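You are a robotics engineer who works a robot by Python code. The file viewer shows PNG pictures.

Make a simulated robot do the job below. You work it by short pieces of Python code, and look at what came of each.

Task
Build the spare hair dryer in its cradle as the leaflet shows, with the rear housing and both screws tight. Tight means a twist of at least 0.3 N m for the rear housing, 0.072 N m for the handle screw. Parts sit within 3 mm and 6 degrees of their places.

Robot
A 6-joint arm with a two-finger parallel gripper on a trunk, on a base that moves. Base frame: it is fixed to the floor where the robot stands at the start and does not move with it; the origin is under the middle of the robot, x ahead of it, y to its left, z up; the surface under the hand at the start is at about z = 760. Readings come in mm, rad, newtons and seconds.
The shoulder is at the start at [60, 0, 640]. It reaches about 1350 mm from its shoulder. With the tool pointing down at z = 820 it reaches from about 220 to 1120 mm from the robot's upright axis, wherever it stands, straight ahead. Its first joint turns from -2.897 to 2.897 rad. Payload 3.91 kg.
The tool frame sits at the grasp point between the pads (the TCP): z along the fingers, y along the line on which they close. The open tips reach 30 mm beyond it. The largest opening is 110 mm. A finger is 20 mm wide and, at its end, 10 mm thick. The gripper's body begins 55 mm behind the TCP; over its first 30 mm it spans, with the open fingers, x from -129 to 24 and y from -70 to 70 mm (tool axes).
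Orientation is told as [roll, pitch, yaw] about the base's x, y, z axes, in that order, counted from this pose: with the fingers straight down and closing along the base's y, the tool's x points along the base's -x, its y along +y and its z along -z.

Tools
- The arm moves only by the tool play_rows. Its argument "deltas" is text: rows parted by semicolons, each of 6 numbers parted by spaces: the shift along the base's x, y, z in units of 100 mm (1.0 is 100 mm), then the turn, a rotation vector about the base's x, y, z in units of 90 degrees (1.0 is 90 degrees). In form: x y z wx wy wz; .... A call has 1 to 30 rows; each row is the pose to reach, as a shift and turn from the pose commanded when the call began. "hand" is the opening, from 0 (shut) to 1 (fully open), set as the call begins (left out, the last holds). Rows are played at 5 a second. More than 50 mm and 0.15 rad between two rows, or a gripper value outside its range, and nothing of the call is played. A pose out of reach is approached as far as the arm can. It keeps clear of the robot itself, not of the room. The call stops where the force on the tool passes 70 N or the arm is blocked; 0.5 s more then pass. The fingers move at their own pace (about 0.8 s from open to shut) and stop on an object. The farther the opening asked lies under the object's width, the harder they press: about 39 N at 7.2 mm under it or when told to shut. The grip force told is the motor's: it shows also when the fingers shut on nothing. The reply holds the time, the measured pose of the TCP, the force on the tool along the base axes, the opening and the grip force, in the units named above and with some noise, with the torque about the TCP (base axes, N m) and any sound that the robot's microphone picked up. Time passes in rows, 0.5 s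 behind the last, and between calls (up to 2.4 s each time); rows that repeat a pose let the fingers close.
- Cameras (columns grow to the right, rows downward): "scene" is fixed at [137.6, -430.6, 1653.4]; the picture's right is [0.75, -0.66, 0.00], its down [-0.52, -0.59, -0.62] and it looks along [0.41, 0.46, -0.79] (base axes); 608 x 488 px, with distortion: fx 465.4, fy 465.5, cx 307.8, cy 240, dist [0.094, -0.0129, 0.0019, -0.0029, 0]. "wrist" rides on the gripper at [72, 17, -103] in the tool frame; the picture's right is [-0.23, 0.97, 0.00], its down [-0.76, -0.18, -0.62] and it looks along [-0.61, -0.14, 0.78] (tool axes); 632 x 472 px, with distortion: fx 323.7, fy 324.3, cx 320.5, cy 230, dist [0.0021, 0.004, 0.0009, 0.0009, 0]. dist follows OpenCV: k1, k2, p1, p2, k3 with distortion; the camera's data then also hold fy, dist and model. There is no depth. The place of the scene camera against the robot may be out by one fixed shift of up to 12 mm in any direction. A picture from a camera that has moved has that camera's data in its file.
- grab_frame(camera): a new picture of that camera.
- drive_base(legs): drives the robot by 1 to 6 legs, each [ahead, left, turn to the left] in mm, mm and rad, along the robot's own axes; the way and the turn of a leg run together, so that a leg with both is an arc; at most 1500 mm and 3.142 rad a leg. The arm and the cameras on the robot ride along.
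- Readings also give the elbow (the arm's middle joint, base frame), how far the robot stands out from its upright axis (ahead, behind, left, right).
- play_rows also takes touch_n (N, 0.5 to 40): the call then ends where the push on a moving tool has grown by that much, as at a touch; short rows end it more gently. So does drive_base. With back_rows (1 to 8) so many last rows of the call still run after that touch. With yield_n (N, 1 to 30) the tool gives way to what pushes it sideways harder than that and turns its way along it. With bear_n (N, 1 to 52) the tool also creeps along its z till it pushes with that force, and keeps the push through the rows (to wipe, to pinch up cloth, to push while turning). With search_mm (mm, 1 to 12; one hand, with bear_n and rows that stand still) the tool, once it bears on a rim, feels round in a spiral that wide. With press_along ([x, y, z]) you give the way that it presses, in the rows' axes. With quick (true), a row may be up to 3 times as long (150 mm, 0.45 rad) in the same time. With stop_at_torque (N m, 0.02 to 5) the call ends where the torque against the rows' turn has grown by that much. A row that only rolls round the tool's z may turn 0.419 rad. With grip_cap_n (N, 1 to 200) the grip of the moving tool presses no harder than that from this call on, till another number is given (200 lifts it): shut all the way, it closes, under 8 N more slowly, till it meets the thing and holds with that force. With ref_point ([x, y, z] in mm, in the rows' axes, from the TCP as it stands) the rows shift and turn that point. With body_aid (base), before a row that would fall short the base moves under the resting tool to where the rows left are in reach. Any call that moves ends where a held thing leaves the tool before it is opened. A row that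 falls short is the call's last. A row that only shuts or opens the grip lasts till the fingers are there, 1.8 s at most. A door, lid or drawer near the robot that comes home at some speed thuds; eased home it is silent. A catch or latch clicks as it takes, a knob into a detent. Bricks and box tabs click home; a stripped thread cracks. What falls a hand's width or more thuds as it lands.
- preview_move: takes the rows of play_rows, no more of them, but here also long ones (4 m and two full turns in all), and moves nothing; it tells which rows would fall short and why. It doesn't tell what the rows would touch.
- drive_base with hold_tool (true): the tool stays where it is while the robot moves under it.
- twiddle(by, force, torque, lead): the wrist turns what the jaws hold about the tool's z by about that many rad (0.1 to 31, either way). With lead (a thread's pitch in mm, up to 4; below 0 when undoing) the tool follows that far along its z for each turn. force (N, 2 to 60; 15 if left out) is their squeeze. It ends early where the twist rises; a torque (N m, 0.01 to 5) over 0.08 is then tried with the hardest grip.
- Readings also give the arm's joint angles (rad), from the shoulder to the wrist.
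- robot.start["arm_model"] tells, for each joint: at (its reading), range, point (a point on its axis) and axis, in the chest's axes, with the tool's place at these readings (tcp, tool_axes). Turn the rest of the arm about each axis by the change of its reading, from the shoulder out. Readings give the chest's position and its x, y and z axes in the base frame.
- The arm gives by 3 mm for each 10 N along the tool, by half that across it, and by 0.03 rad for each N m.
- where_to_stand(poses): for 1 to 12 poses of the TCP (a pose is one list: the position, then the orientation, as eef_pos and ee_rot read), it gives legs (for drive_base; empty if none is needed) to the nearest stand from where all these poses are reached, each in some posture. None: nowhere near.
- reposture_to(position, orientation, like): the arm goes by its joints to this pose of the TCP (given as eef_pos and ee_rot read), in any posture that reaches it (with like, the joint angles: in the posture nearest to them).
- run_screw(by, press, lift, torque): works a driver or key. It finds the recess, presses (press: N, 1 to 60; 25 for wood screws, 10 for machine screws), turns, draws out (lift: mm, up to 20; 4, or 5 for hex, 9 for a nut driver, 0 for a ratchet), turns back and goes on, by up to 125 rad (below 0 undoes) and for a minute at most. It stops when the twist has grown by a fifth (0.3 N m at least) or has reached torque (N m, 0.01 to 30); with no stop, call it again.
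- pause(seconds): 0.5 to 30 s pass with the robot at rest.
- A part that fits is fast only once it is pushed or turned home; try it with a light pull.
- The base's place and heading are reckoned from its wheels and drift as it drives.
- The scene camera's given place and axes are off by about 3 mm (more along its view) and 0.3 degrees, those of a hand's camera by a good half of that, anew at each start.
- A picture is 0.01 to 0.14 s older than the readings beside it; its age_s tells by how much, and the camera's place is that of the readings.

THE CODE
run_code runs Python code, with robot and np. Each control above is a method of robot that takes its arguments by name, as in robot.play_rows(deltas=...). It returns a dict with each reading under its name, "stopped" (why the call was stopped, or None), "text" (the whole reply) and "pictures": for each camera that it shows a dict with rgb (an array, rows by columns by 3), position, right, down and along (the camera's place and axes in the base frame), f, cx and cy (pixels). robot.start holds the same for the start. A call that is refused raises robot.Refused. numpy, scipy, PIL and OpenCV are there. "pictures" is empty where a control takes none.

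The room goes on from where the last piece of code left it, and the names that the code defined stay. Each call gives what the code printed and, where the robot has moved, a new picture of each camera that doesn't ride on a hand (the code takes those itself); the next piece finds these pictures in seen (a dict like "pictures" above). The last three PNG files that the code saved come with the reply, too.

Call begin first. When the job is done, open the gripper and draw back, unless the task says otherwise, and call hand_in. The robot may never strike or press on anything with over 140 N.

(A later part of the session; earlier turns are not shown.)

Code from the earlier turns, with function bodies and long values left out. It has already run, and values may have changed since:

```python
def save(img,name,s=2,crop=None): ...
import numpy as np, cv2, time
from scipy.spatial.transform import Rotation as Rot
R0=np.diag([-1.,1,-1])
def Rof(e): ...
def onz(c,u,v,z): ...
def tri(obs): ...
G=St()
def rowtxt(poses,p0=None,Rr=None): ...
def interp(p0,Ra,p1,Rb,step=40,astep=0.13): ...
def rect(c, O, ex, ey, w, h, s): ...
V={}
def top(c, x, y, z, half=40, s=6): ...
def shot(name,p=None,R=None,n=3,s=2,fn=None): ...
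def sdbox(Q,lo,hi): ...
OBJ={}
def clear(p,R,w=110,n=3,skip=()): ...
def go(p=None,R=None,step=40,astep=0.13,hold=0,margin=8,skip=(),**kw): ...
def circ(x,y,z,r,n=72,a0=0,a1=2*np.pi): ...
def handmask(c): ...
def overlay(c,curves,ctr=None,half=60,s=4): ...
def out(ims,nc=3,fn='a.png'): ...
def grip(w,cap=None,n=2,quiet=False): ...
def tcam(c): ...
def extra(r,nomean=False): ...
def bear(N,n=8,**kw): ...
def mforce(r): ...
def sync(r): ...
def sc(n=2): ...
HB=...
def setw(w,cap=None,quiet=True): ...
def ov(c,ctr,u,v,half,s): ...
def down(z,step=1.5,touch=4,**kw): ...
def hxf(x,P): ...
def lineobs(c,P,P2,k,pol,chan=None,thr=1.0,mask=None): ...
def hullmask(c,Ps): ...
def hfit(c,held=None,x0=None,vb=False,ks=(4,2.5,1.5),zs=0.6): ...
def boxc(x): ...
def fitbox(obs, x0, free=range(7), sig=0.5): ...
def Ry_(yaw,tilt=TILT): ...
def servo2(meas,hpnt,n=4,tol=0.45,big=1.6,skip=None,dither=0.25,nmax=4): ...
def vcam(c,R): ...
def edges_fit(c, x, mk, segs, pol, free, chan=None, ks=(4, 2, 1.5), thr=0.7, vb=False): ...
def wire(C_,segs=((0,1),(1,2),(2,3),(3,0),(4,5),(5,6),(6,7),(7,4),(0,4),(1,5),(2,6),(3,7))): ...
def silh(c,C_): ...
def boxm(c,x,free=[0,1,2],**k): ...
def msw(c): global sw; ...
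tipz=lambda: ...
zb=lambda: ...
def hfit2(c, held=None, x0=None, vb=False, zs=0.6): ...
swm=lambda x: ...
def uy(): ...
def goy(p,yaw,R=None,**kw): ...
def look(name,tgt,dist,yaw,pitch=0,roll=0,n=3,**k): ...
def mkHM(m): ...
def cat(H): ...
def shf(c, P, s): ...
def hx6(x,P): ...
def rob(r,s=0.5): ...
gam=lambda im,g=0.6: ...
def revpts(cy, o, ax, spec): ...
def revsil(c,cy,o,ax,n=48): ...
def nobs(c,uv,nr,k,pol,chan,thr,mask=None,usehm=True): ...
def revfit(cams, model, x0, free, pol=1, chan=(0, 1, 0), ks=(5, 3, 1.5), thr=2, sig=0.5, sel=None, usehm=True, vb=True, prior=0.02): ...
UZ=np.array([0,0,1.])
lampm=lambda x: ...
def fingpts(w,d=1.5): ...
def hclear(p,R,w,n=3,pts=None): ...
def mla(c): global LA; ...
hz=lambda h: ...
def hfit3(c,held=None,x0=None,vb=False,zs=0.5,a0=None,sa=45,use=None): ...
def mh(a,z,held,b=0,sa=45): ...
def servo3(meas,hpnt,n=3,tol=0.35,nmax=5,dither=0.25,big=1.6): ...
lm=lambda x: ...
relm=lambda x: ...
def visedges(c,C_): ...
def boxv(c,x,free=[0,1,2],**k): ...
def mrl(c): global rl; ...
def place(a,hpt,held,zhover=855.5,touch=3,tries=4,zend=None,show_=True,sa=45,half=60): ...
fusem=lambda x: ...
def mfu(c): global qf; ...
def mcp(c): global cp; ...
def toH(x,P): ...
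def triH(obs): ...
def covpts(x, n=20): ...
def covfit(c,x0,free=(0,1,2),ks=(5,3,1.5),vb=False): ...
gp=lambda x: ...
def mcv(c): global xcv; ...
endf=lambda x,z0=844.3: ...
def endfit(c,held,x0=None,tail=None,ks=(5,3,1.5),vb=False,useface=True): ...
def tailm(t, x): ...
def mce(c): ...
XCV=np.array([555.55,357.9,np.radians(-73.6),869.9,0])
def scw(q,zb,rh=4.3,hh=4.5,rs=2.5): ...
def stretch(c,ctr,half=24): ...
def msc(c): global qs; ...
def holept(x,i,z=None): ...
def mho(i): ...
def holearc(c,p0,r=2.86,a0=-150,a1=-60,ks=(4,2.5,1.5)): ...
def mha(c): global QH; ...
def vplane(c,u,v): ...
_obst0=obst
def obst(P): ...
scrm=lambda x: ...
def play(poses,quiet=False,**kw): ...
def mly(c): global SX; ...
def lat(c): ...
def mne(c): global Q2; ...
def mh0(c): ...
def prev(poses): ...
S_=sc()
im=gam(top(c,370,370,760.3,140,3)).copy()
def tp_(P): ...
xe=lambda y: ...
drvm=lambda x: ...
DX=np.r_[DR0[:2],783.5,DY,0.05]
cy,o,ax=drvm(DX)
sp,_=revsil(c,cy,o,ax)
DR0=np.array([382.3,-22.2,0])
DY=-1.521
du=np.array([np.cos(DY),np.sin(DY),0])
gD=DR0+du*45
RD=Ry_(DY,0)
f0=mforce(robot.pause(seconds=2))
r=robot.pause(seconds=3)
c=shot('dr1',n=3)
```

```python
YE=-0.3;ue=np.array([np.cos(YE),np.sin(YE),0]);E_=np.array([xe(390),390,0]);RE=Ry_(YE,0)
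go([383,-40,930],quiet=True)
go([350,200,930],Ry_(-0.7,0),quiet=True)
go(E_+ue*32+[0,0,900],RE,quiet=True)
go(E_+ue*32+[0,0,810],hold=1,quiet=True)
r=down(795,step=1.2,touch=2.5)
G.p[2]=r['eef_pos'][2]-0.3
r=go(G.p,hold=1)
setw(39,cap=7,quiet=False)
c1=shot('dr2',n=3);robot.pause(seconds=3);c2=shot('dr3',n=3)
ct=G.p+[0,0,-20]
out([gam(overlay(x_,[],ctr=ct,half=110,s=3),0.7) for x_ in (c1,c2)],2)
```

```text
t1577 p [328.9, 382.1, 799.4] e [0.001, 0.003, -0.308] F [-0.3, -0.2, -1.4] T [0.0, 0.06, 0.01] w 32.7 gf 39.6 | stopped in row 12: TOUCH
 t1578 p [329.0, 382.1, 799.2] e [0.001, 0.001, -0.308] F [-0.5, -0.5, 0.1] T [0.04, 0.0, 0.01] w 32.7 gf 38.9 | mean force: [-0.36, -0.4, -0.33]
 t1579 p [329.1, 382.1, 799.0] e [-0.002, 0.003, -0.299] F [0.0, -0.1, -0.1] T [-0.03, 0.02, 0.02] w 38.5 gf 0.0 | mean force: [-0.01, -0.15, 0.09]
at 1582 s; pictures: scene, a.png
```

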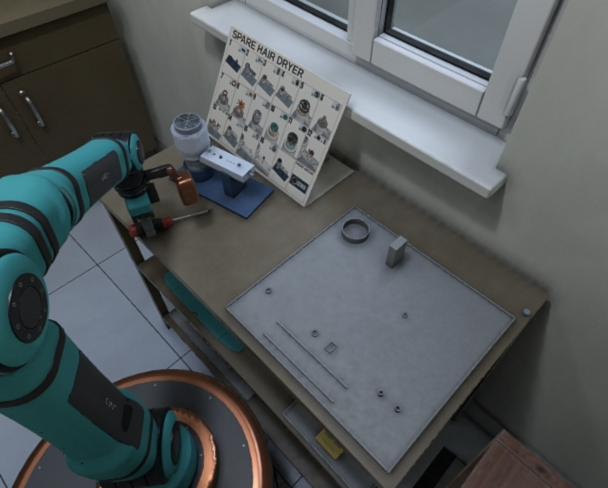

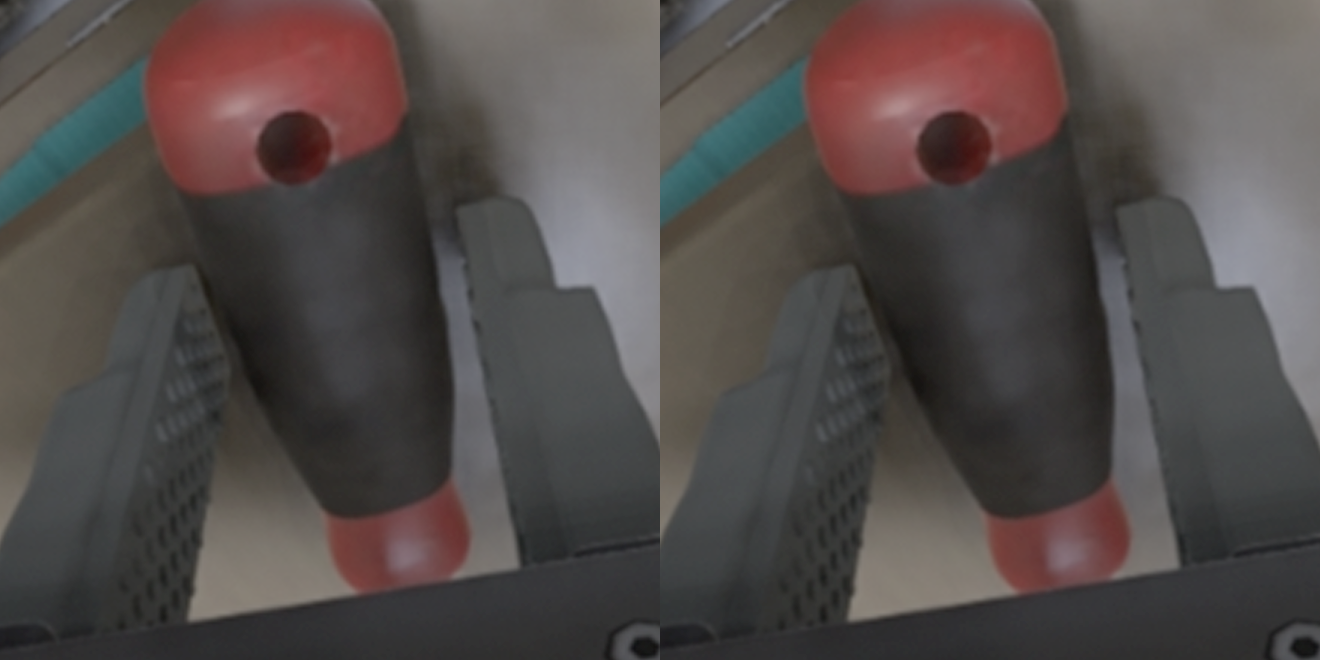

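```python
setw(58,cap=200)
go(G.p+[0,0,70],step=10,quiet=True)
OBJ['drv1']=(*(E_+ue*10)[:2],24,796);OBJ['drv2']=(*(E_+ue*45)[:2],24,796);OBJ['drv3']=(*(E_+ue*78)[:2],20,792)
setw(105)
mid=E_+ue*90+[0,0,774]
ims=[]
for nm,yaw,pit,dist in (('Se0',YE+np.pi/2,0.2,245),('Se1',YE+np.pi/2,-0.7,235),('Se2',YE-np.pi/2+0.1,-0.45,245)):
    try: c=look(nm,mid,dist,yaw,pit,n=4)
    except RuntimeError as e: print(nm,e);continue
    ims.append(gam(cv2.resize(c['rgb'][:300],None,fx=1.5,fy=1.5,interpolation=cv2.INTER_CUBIC),0.7))
out(ims,2)
```

```text
Se0 too close (-1.3, 'orange', 'grille')
at 1596 s; pictures: scene, a.png
```

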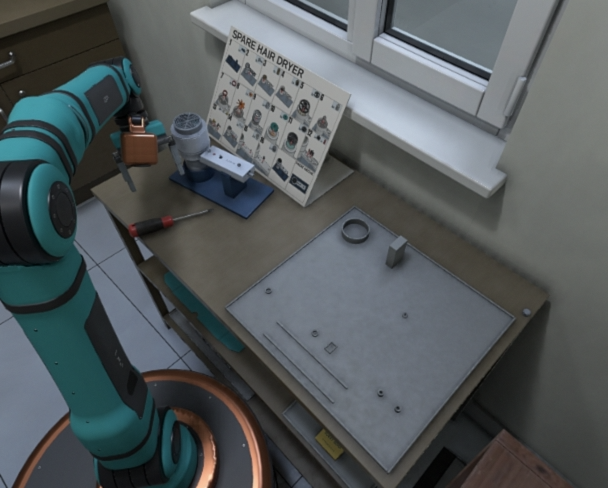

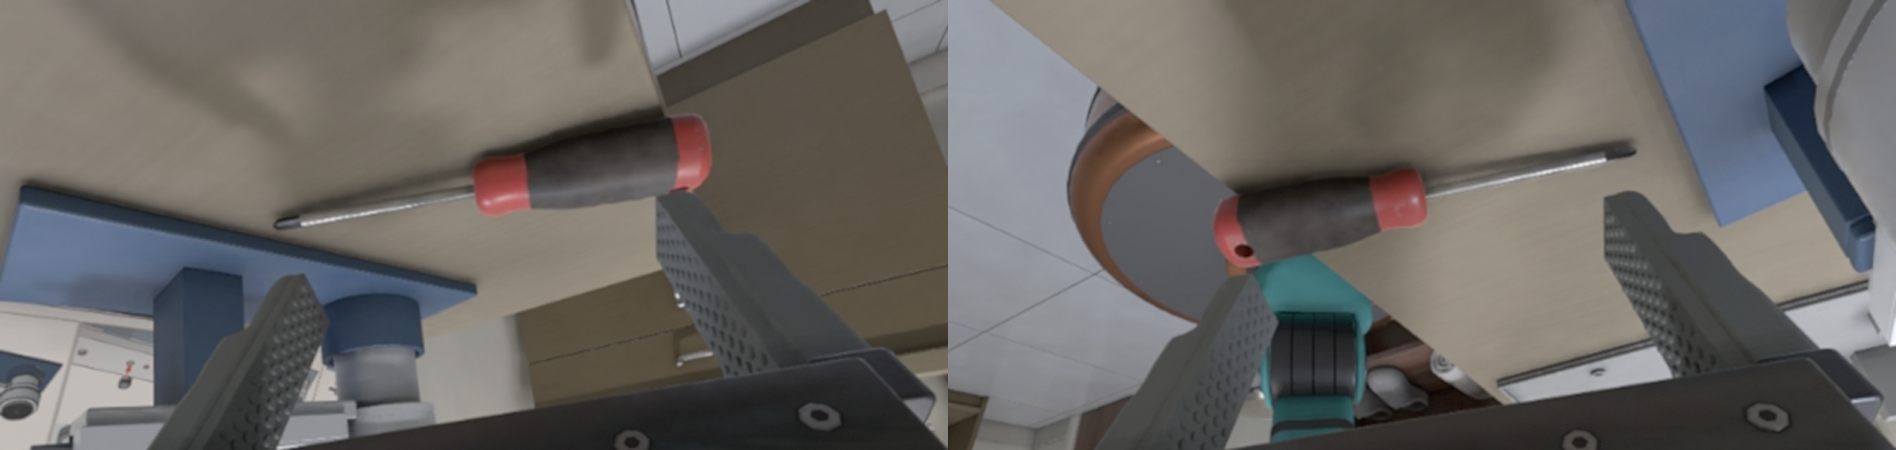

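```python
k=1.5;A,B=V['Se1'],V['Se2']
tipP,r_=tri([(A,274/k,225/k),(B,(1637-948)/k,151/k)]);print('tip',tipP,r_)
colP,r_=tri([(A,474/k,192/k),(B,(1427-948)/k,193/k)]);print('collar',colP,r_)
e=tipP-colP;DX=np.r_[tipP-203*e/np.linalg.norm(e),np.arctan2(e[1],e[0]),np.arctan2(-e[2],np.hypot(*e[:2]))];print(DX)
def drvm2(x):
    ax=np.array([np.cos(x[3])*np.cos(x[4]),np.sin(x[3])*np.cos(x[4]),-np.sin(x[4])]);return [(-190,-152,x[5]),(-113,-109,x[6]),(-98,-16,x[7])],np.array(x[:3]),ax
uu=e/np.linalg.norm(e)
D2=revfit([A,B],drvm2,np.r_[tipP,DX[3:],17,13.5,3],range(8),pol=0,chan=(.2,.4,.4),ks=(4,2.5,1.5),sel=lambda sp:(sp[:,2]>0.01)&(sp[:,2]<0.99),sig=0.3,prior=np.array([.5,.5,.3,.02,.02,.02,.02,.02]))
cy,o,ax=drvm2(D2);print('rear',o-ax*203,'grasp',o-ax*181)
out([gam(overlay(c,[c['rp'],[o,o-ax*203]],ctr=mid,half=170,s=2.8),0.7) for c in (A,B)],2)
```

```text
tip [480.5  335.12 765.01] [array([-0.9,  0.8]), array([-1.1, -0.5])]
collar [383.33 365.08 771.26] [array([-1. ,  0.2]), array([-1. ,  0.1])]
[286.88 394.83 777.46  -0.3    0.06]
rev [480.74 336.01 763.55  -0.31   0.07  18.05  14.64   2.03] n [108, 109] mad 0.24
rear [287.67 397.08 777.87] grasp [308.6  390.46 776.32]
at 1596 s; pictures: a.png
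```

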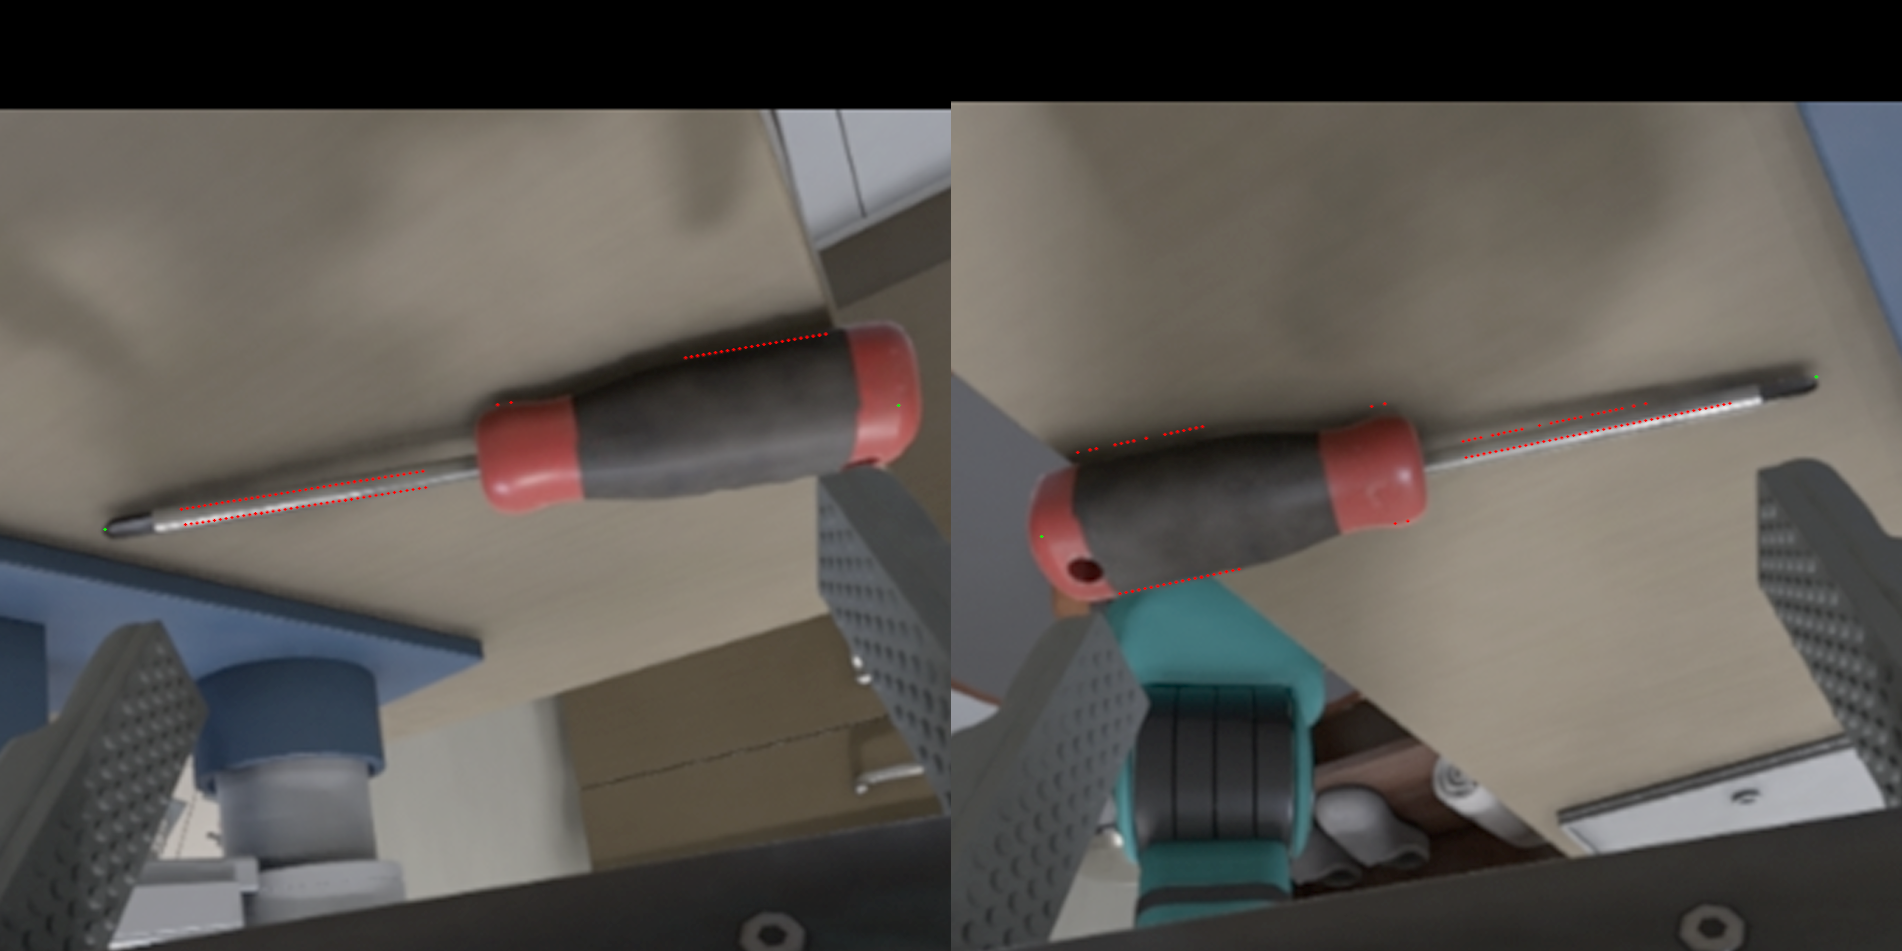

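```python
def obst(P):
    o=_obst0(P);o['unit']=sdbox(np.c_[P[:,0]+0.05*(P[:,1]+441),P[:,1],P[:,2]],[-400,-900,0],[445,-436,1038]);o['rwall']=P[:,1]+790
    o['table']=np.minimum(sdbox(np.c_[P[:,0]-xe(P[:,1]),P[:,1],P[:,2]],[0,-395,0],[600,610,760.3]),sdbox(P,[335,-365,700],[790,100,766]));return o
SL=0.07;axD=np.array([np.cos(YE)*np.cos(SL),np.sin(YE)*np.cos(SL),-np.sin(SL)]);RH=Ry_(YE,np.pi/2-SL);print(RH[:,2],axD)
pH=np.array([480.5,335.1,764.8])-axD*183;print(pH,clear(pH,RH,50,4,skip=('drv1','drv2','drv3')))
go(G.p+[0,0,90],quiet=True,hand=56/110)
go([300,400,970],Ry_(YE,0.1),quiet=True)
pa=pH-axD*68
poses=interp(G.p,G.R,pa+[0,0,110],RH,40,0.13)+interp(pa+[0,0,110],RH,pa,RH,40,0.13)+interp(pa,RH,pH,RH,40,0.13);print(prev(poses[:30]))
r=go(pa+[0,0,110],RH,hold=1);print(r['joint angles'],r['elbow'])
r=go(pa,step=20,hold=2);print(r['joint angles'])
c=shot('dh0',n=4)
out([gam(overlay(c,[[pH-axD*23],revpts([(-12,33,16.4)],pH,axD,np.array([[0,t,0] for t in np.linspace(0,6.28,40)]))],ctr=pH,half=130,s=3),0.7)],1)
```

```text
[ 0.95 -0.29 -0.07] [ 0.95 -0.29 -0.07]
[306.1  389.05 777.6 ] [(5.2, 'fing', 'table'), (21.5, 'body', 'table'), (71.0, 'cam', 'table'), (76.4, 'wrist', 'table')]
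every row is in reach
 t1603 p [240.7, 409.9, 893.3] e [0.002, -1.496, -0.303] F [0.5, 1.5, 0.1] T [-0.02, 0.04, 0.01] w 56.6 gf 0.0 | 
[-1.602, -0.037, 0.0, 2.323, -1.295, 1.766, 2.328] [60.8, 23.7, 1234.9]
 t1605 p [242.8, 408.4, 781.7] e [-0.003, -1.497, -0.295] F [-0.1, -0.2, -0.3] T [0.03, 0.0, -0.03] w 56.6 gf 0.1 | mean force: [0.66, 0.08, -0.52]
[-1.6, 0.122, 0.0, 2.416, -1.258, 1.691, 2.571]
at 1605 s; pictures: scene, a.png
```

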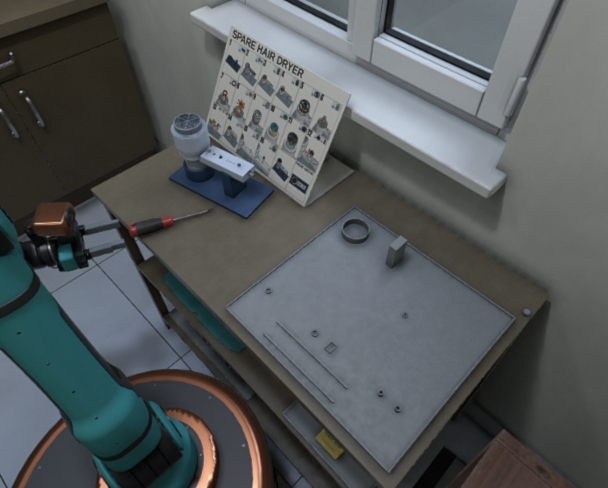

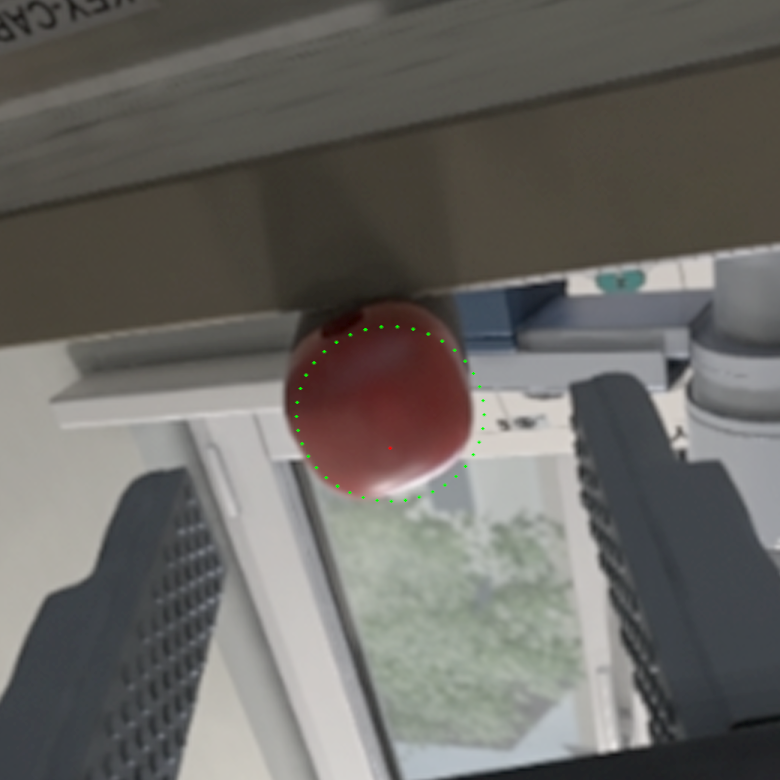

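```python
dl=(c['P']-c['cp']);print(dl)
pH2=pH+RH[:,1]*(-1.7)
r=go(pH2-axD*30,step=10,hold=1,touch_n=4,skip=('drv1','drv2','drv3'),margin=4)
r=go(pH2,step=6,hold=2,touch_n=4,skip=('drv1','drv2','drv3'),margin=4)
c=shot('dh1',n=4);print(c['R'].T@(pH2-c['P']),Rof(c['te']).T@(pH2-c['tp']))
out([gam(overlay(c,[[c['P']-c['R'][:,2]*23],revpts([(-12,33,16.4)],c['P'],c['R'][:,2],np.array([[0,t,0] for t in np.linspace(0,6.28,40)]))],ctr=pH,half=130,s=3),0.7)],1)
```

```text
[ 0.57 -0.31 -1.49]
 t1607 p [277.4, 397.4, 780.9] e [-0.007, -1.497, -0.29] F [-0.8, 0.3, 0.8] T [0.02, -0.04, -0.01] w 56.6 gf 0.1 | 
 t1609 p [304.4, 387.9, 776.7] e [-0.006, -1.492, -0.291] F [-0.3, 0.0, 0.7] T [0.0, -0.02, 0.0] w 56.6 gf 0.1 | mean force: [0.32, -0.12, -0.02]
[-1.61 -0.22  1.54] [-1.   -0.1   1.21]
at 1609 s; pictures: scene, a.png
```

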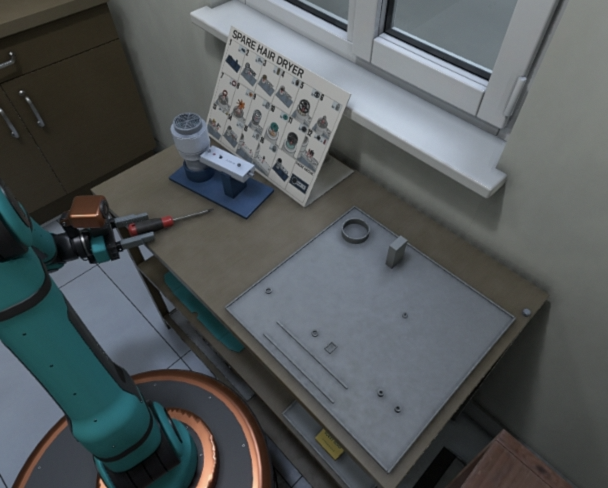

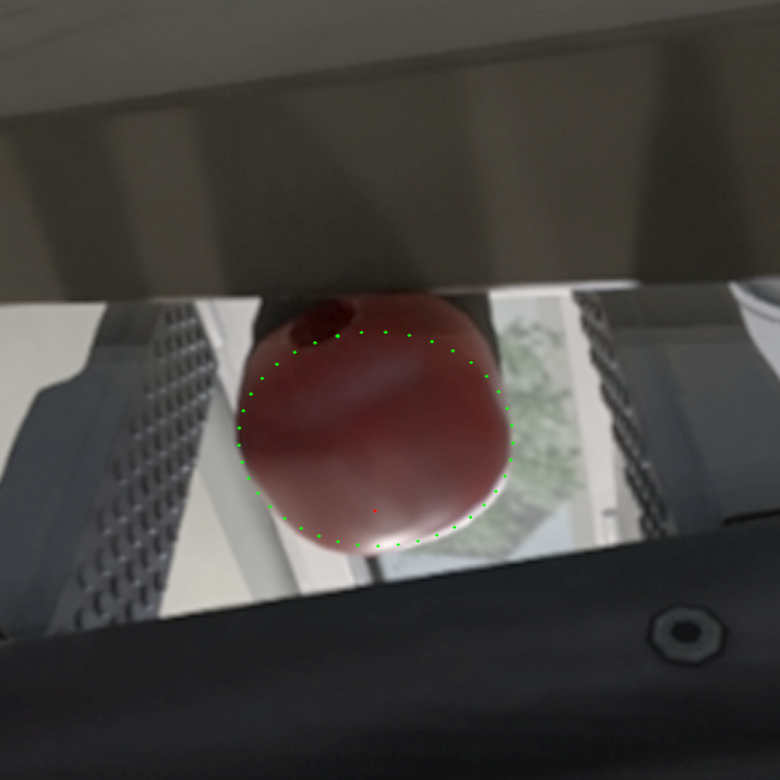

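```python
DSK=('drv1','drv2','drv3')
r=go(G.p+[0.5,0,1.1],hold=2,skip=DSK,margin=4)
r=setw(0,cap=200,quiet=False); r=grip(0,n=2)
pHg=np.array(r['eef_pos']);RHg=Rof(r['ee_rot']);print('grasp pose',pHg,r['ee_rot'])
for k in DSK: OBJ.pop(k)
go(G.p+[0,0,12],step=2.5,hold=1,margin=4)
go(G.p+[0,0,90]-axD*30,step=15,hold=1,margin=4)
c=shot('dh2',n=4);v=tcam(c)
out([gam(overlay(v,[[R0@[0,0,183]],[R0@[0,0,82]]],ctr=R0@[0,0,100],half=70,s=6),0.7)],1)
```

```text
t1610 p [306.0, 388.5, 779.8] e [-0.007, -1.495, -0.293] F [-0.8, 0.1, -0.4] T [0.0, 0.04, 0.0] w 56.6 gf 0.0 | mean force: [-0.01, -0.02, 0.35]
 t1611 p [306.1, 388.7, 779.3] e [-0.056, -1.498, -0.242] F [-0.1, -1.2, 1.0] T [-0.02, -0.06, 0.0] w 32.7 gf 39.3 | mean force: [-0.02, -0.31, 0.7]
 t1611 p [306.1, 388.7, 779.3] e [-0.058, -1.498, -0.24] F [-0.5, 0.0, 0.4] T [0.02, -0.03, 0.02] w 32.7 gf 38.7 | mean force: [-0.09, -0.17, 0.91]
grasp pose [306.1 388.7 779.3] [-0.058, -1.498, -0.24]
 t1613 p [304.9, 386.5, 790.8] e [-0.06, -1.493, -0.24] F [0.2, 0.9, -1.1] T [0.03, 0.08, 0.0] w 32.7 gf 39.0 | 
 t1615 p [276.3, 397.9, 881.5] e [-0.019, -1.502, -0.28] F [0.0, 0.4, -1.1] T [0.03, 0.04, -0.02] w 32.7 gf 38.8 |
at 1615 s; pictures: scene, a.png
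```

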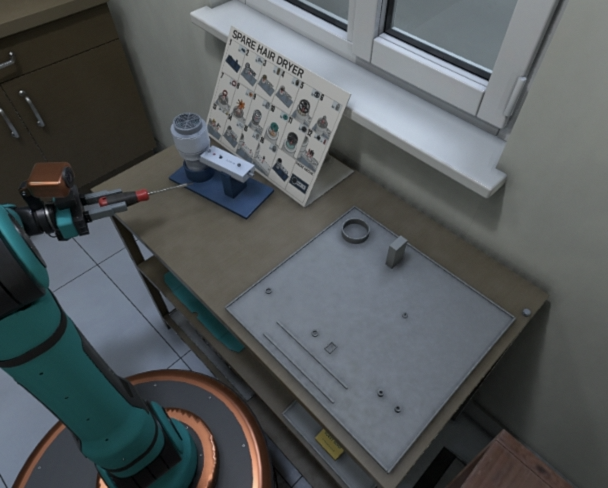

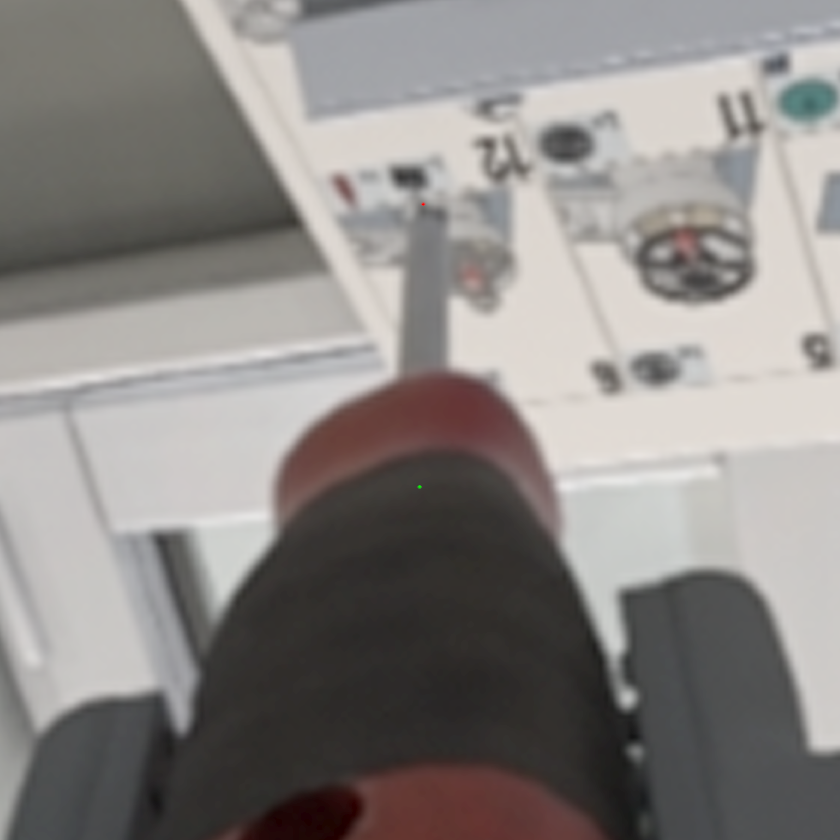

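```python
HB['drv']=np.vstack([revpts([(30,85,15)],np.zeros(3),UZ,np.array([[0,t,fr] for t in np.linspace(0,6.28,10) for fr in np.linspace(0,1,6)])),np.c_[np.zeros((20,2)),np.linspace(85,184,20)]])
go(G.p+[0,0,130],step=30,quiet=True)
go([360,300,1080],Ry_(YE,0.75),step=30,astep=0.1,quiet=True)
go([420,230,1040],Ry_(YE,0),step=30,astep=0.1,quiet=True)
r=go([420,230,975],hold=2)
c=shot('dh3',n=6);v=tcam(c)
out([overlay(stretch(v,R0@[0,0,170],30),[[R0@[0,0,183]],[R0@[0,0,130]]],ctr=R0@[0,0,160],half=28,s=14)],1)
```

```text
t1622 p [421.3, 230.5, 972.4] e [-0.004, -0.005, -0.301] F [0.2, -0.4, -0.6] T [0.01, -0.02, -0.01] w 32.8 gf 39.0 | mean force: [0.26, 0.34, -1.77]
at 1622 s; pictures: scene, a.png
```

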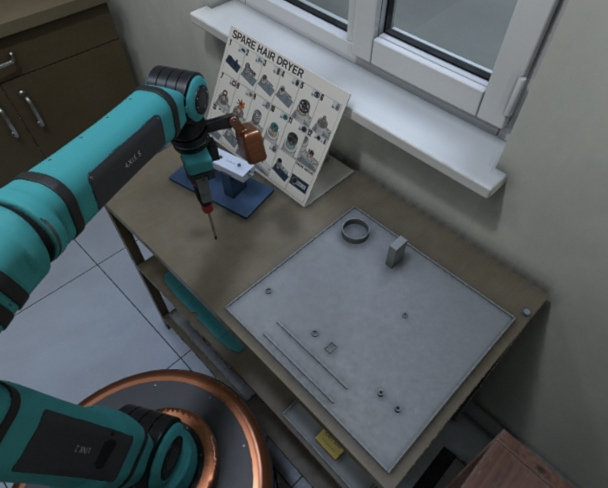

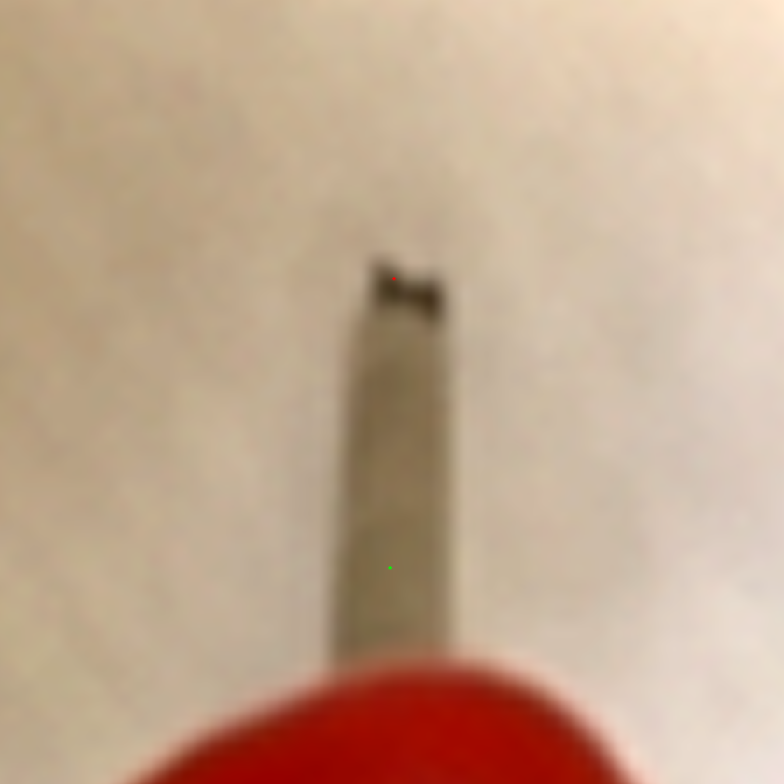

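```python
G.pend=0
go([420,230,952],hold=1,quiet=True,margin=None)
r=down(936,step=1.2,touch=1.8,margin=None)
LT=r['eef_pos'][2]-760.3;print('tip length',LT)
c=shot('dh4',n=6);v=tcam(c)
go(G.p+[0,0,30],step=10,quiet=True,margin=None)
for zz in (170,176): print(zz,R0.T@onz(*ov(v,R0@[0,0,160],405,308,28,14),-zz))
ims=[overlay(stretch(v,R0@[0,0,170],30),[circ(*(R0@[0,0.9,LT-13]),3,24),circ(*(R0@[0,0.9,LT-7]),2.7,24),[R0@[0,0.9,LT]]],ctr=R0@[0,0,175],half=16,s=20),overlay(stretch(v,R0@[0,0,170],30),[],ctr=R0@[0,0,175],half=16,s=20)]
ims.append(gam(rect(V['Sd3'],[402,-232,773.5],[0,1,0],[-1,0,0],32,32,20),0.7)[:640,:640])
out(ims,3)
```

```text
t1625 p [420.5, 229.5, 942.7] e [-0.004, -0.005, -0.299] F [-0.8, -0.9, 0.0] T [0.01, 0.0, -0.01] w 32.8 gf 38.9 | stopped in row 10: TOUCH
tip length 182.4000000000001
170 [  1.55   1.08 170.  ]
176 [  0.01   0.71 176.  ]
at 1626 s; pictures: scene, a.png
```

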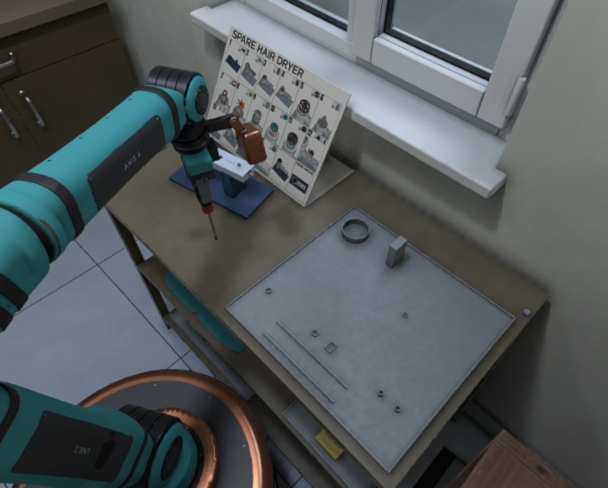

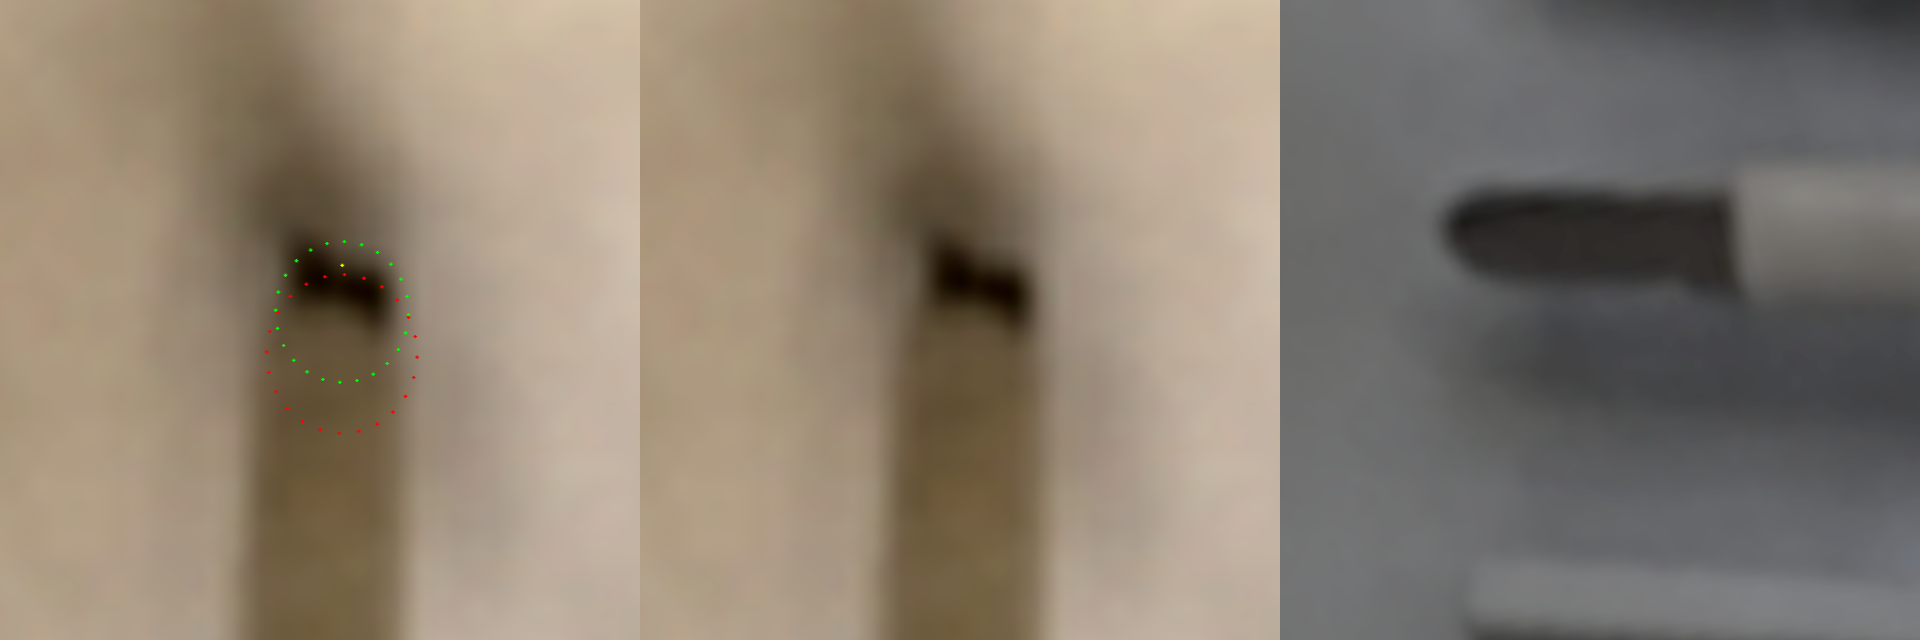

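```python
htd=np.array([-1.0,0.55,182.4]);XCV[:3]=[554.6,356.8,np.radians(-74.3)]
DRV=np.vstack([revpts([(-25,85,20)],np.zeros(3),UZ,np.array([[0,t,fr] for t in np.linspace(0,6.28,16) for fr in (0,1)]))]);SHF=revpts([(80,183,4.5)],np.array([-0.5,0.3,0]),UZ,np.array([[0,t,fr] for t in np.linspace(0,6.28,10) for fr in (0,1)]))
def mdr(i):
    def f(c):
        c['hm']=handmask(c)|hullmask(c,[DRV@c['R'].T+c['P'],SHF@c['R'].T+c['P']]+[np.vstack([circ(*holept(XCV,j,z),6,12) for z in (870,877)]) for j in (0,3)])
        x=covfit(c,XCV,free=(0,1),ks=(3,2,1.5));c['cx_']=x;return holept(x,i,876.5)
    return f
RDv=Ry_(0.9,0);tgt=holept(XCV,3,876.5)
go([480,260,1150],Ry_(0.3,0),quiet=True)
go(tgt-RDv@htd+[0,0,70],RDv,quiet=True)
DD=[('drv',k) for k in ('hand1','hand2','hand3','hand4','hand5','post','tail')]
go(tgt-RDv@htd+[0,0,18],step=15,hold=1,quiet=True,skip=DD)
c=shot('dv0',n=4);m=mdr(3)(c);print(m-(c['P']+c['R']@htd),len(c['cp_']))
im0=overlay(c,[c['cp_'],circ(*m,4.4,16)],ctr=tgt,half=70,s=5)
go(G.p+m-(c['P']+c['R']@htd)+[0,0,6.5],step=5,hold=1,quiet=True,skip=DD)
c,d=servo3(mdr(3),htd,n=3,tol=0.4)
out([im0,overlay(c,[circ(*holept(c['cx_'],3,876.5),4.4,16),[c['P']+c['R']@htd]],ctr=tgt,half=17.5,s=20)],2)
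```

```text
[  0.87   0.15 -18.83] 137
  servo [-0.47 -0.04 -7.46] [ 0.39 -0.14 -7.82] [ 0.5  -0.18 -7.81]
at 1633 s; pictures: scene, a.png
```

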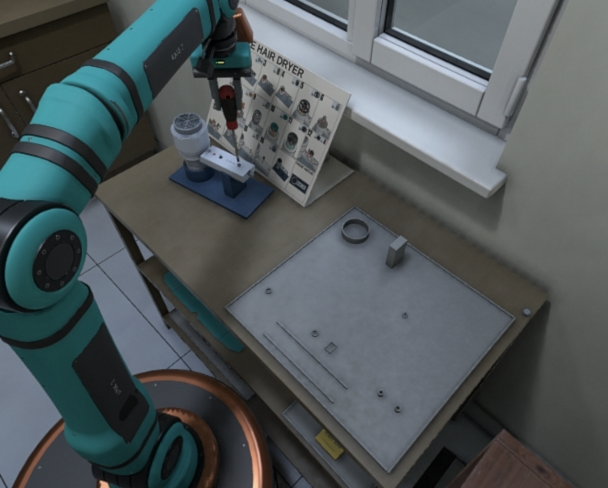

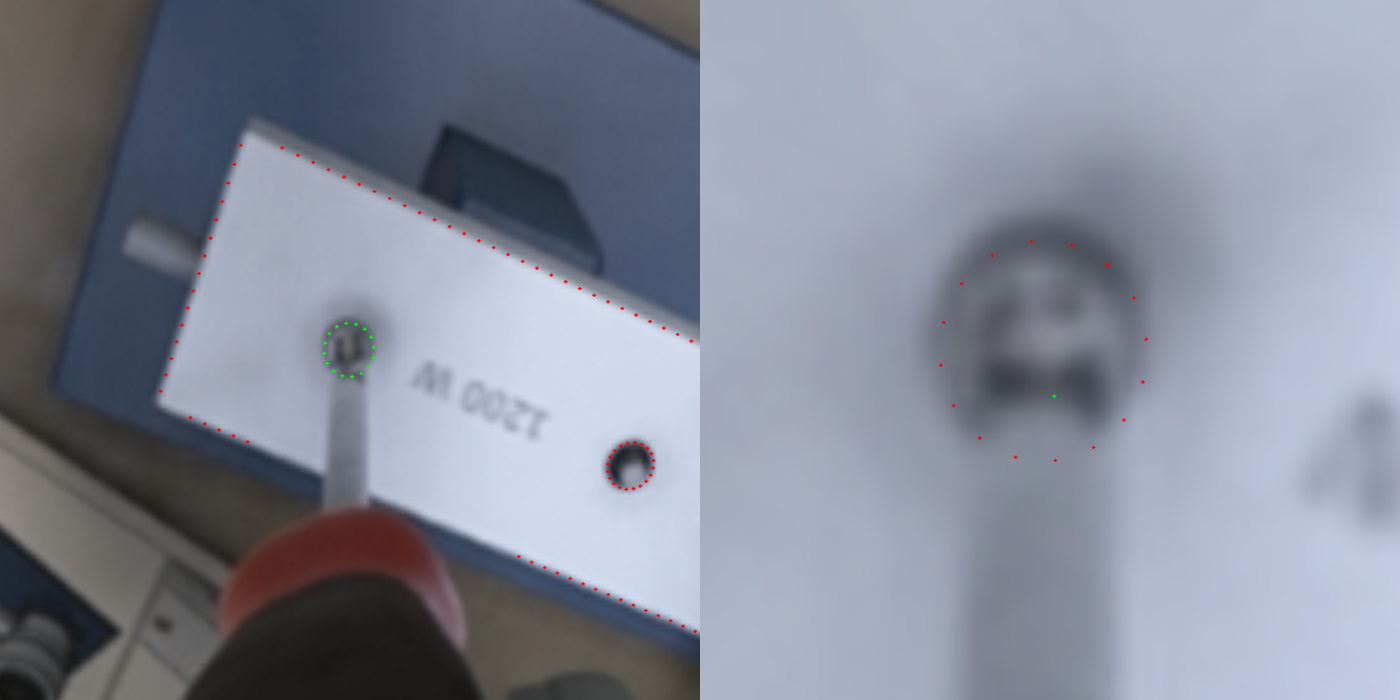

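```python
G.pend=0
r=robot.run_screw(by=10,press=10,lift=4,torque=0.11);G.last=r;sync(r)
print(r['text']);print('tip',np.array(r['eef_pos'])+Rof(r['ee_rot'])@htd)
c=shot('dv1',n=4)
out([overlay(c,[],ctr=tgt,half=25,s=14)],1)
```

```text
time_s: 1677.9
eef_pos: [567.0, 319.7, 1057.9]
ee_rot: [-0.002, 0.006, -1.461]
wrist_force: [0.6, 0.5, -0.9]
torque: [0.0, -0.02, 0.0]
grip_width: 32.8
gripper_force: 39.0
joint angles: [-0.562, 0.002, 0.0, 1.595, 0.005, 1.541, 2.025]
elbow: [98.9, 24.2, 1231.9]
robot x, y, heading: [0.5, -1.8, -0.001]
stands out: [625.0, 305.0, 421.0, 305.0]
chest position: [62.4, 0.7, 639.6]
chest axes: [[1.0, 0.0, -0.0028], [0.0, 1.0, -0.0011], [0.0028, 0.0011, 1.0]]
turned: 9.966
tip [567.17 319.81 875.5 ]
at 1678 s; pictures: scene, a.png
```

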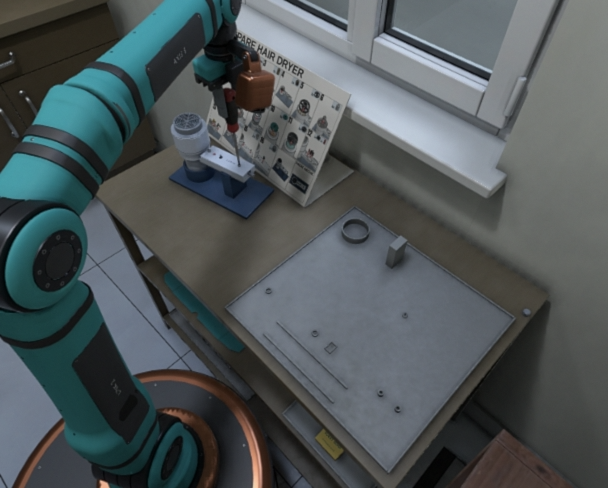

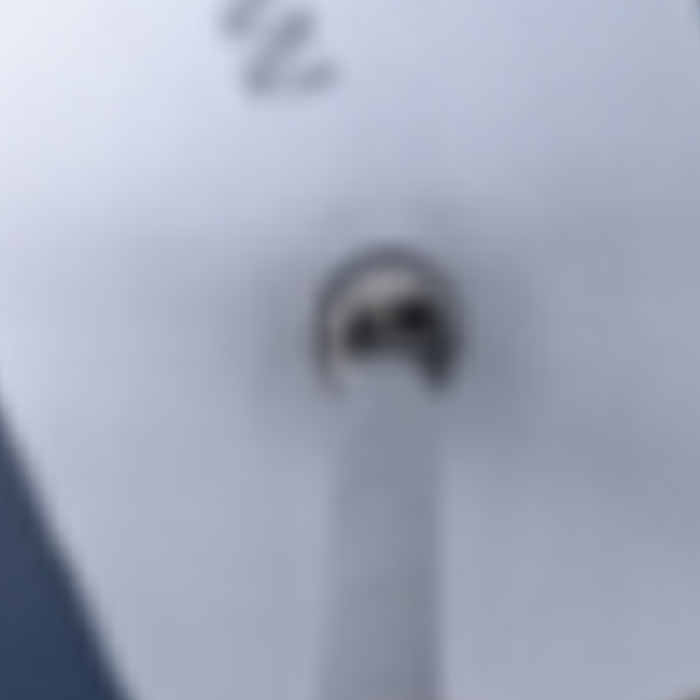

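```python
def setup_screw(i,zh,yaw=0.9):
    tip=G.p+G.R@htd
    go(G.p+[0,0,max(0,zh+7-tip[2])],step=3,quiet=True,margin=None)
    tip=G.p+G.R@htd;R=Ry_(yaw,0);goy(tip-R@htd,yaw,R,quiet=True,skip=DD,hold=1,margin=4)
    c=shot('dv0',n=3);x=None
    c['hm']=handmask(c)|hullmask(c,[DRV@c['R'].T+c['P'],SHF@c['R'].T+c['P']]+[np.vstack([circ(*holept(XCV,j,z),6,12) for z in (870,877)]) for j in (0,3)])
    x=covfit(c,XCV,free=(0,1,2),ks=(4,2,1.5),vb=True);XCV[:3]=x[:3]
    c,d=servo3(mdr(i),htd,n=2,tol=0.4);G.pend=0
    return overlay(c,[circ(*holept(c['cx_'],i,zh),4.4,16),[c['P']+c['R']@htd]],ctr=holept(c['cx_'],i,zh),half=17.5,s=16)
def rs(by,tq_):
    r=robot.run_screw(by=by,press=10,lift=4,torque=tq_);G.last=r;sync(r)
    print('\n'.join(l for l in r['text'].split('\n') if not l.startswith(('elbow','robot x','stands','chest','joint a'))));print('tip',np.array(r['eef_pos'])+Rof(r['ee_rot'])@htd);return r
im0=setup_screw(3,875)
r=rs(20,0.11)
c=shot('dv1',n=4)
out([im0,overlay(c,[],ctr=holept(XCV,3,874),half=17.5,s=16)],2)
```

```text
cover [555.5  356.47  -1.3  869.9    0.  ] yaw -74.33 n 136 mad 0.23
  servo [ 0.15  0.14 -5.01] [-1.64  0.34 -5.8 ] [ 0.88  0.49 -5.66] [ 0.45  0.03 -5.53]
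time_s: 1727.5
eef_pos: [569.2, 321.0, 1055.3]
ee_rot: [-0.01, 0.009, -0.727]
wrist_force: [-0.4, 0.7, -1.1]
torque: [-0.01, 0.03, 0.04]
grip_width: 32.8
gripper_force: 38.4
turned: 12.619
stopped: the twist has grown
tip [567.87 320.47 872.9 ]
at 1728 s; pictures: scene, a.png
```

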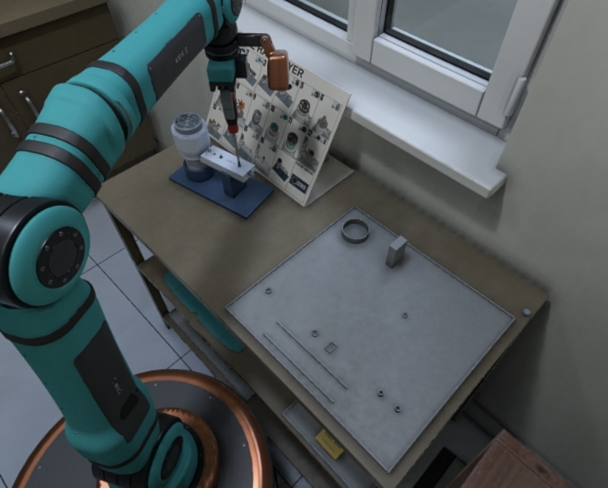

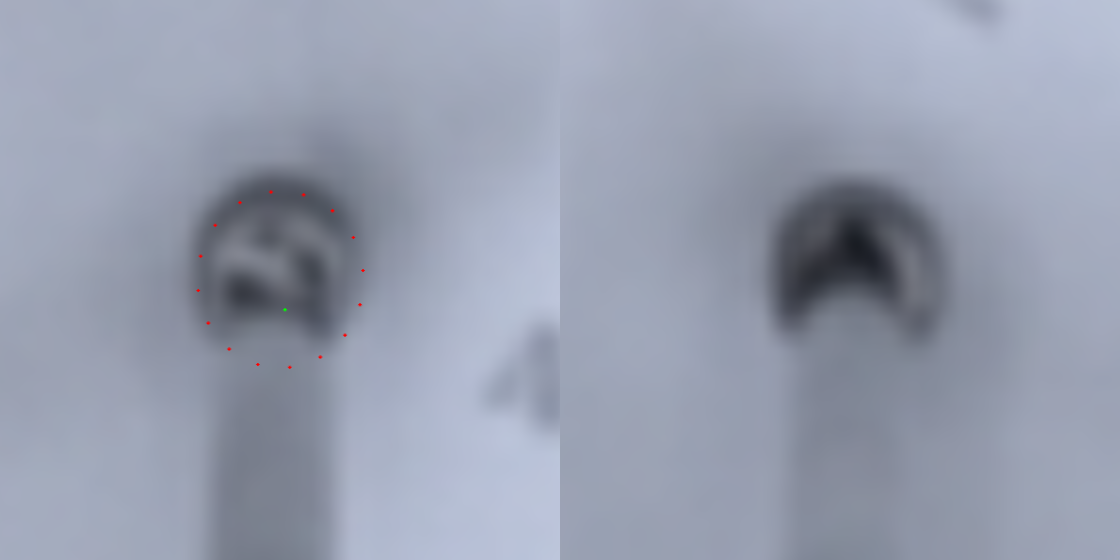

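```python
def tz(n=6):
    T_=[];F_=[]
    for i in range(n):
        r=robot.pause(seconds=0.5);R=Rof(r['ee_rot']);tip=R@htd/1000;F=mforce(r);T_.append((np.array(r['torque'])-np.cross(tip,F))@R[:,2]);F_.append(F)
        if extra(r,True) and 'heard' in r['text']: print(r['text'])
    G.last=r;return -np.mean(T_),np.std(T_)/np.sqrt(n),np.mean(F_,0),r
def checktight(target=0.095,step=0.02,nmax=25):
    z0,s_,F,r=tz(10);print('zero %.3f'%z0)
    r=bear(10,n=14,quiet=True);print('seated tip',np.array(r['eef_pos'])+Rof(r['ee_rot'])@htd,mforce(r))
    y0=r['ee_rot'][2]
    for i in range(nmax):
        ax_=G.R[:,2];Rn=Rot.from_rotvec(ax_*step).as_matrix()@G.R;pn=G.p+G.R@htd-Rn@htd
        G.loadok=True
        r=robot.play_rows(deltas=rowtxt([(pn,Rn)]*2));G.p,G.R=pn,Rn;G.loadok=False
        if 'heard' in r['text']: print(r['text'])
        t,s_,F,r=tz(4)
        if t-z0>0.05: t,s_,F,r=tz(10)
        print('turned %.3f twist %.3f +-%.3f'%(y0-r['ee_rot'][2],t-z0,s_),F,'z',r['eef_pos'][2])
        if t-z0>target: break
checktight()
```

```text
zero -0.002
seated tip [568.34 320.67 872.8 ] [-0.19 -0.1   8.54]
turned 0.015 twist 0.024 +-0.014 [ 0.47 -0.2   8.33] z 1055.1
turned 0.037 twist 0.019 +-0.008 [0.1  0.37 8.15] z 1054.9
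turned 0.061 twist 0.023 +-0.007 [-0.32 -0.2   8.1 ] z 1054.5
turned 0.079 twist 0.042 +-0.004 [-0.28 -0.17  8.07] z 1054.4
turned 0.097 twist 0.049 +-0.009 [-0.08  0.03  8.06] z 1053.9
turned 0.119 twist 0.054 +-0.008 [-0.12  0.06 10.53] z 1053.8
turned 0.134 twist 0.042 +-0.009 [-0.25 -0.15 10.55] z 1053.8
turned 0.161 twist 0.047 +-0.007 [-0.13  0.2  10.51] z 1053.7
turned 0.177 twist 0.046 +-0.005 [ 0.02  0.24 10.53] z 1053.7
turned 0.198 twist 0.044 +-0.007 [-0.34 -0.16 10.55] z 1053.7
turned 0.214 twist 0.056 +-0.005 [-0.34 -0.04 10.51] z 1053.7
turned 0.237 twist 0.069 +-0.006 [-0.23 -0.12 10.42] z 1053.7
turned 0.253 twist 0.078 +-0.006 [-0.28 -0.14 10.54] z 1053.7
turned 0.278 twist 0.071 +-0.008 [-0.34 -0.03 10.53] z 1053.6
turned 0.296 twist 0.086 +-0.006 [-0.47 -0.26 10.54] z 1055.2
turned 0.320 twist 0.087 +-0.005 [-0.27 -0.15 10.57] z 1055.2
turned 0.338 twist 0.076 +-0.006 [ 0.26 -0.44 10.57] z 1054.8
turned 0.352 twist 0.079 +-0.005 [-0.15 -0.14  8.06] z 1054.9
turned 0.376 twist 0.083 +-0.006 [-0.06 -0.09 10.45] z 1054.8
turned 0.401 twist 0.097 +-0.006 [-0.38 -0.21  8.13] z 1054.8
at 1876 s; pictures: scene
```

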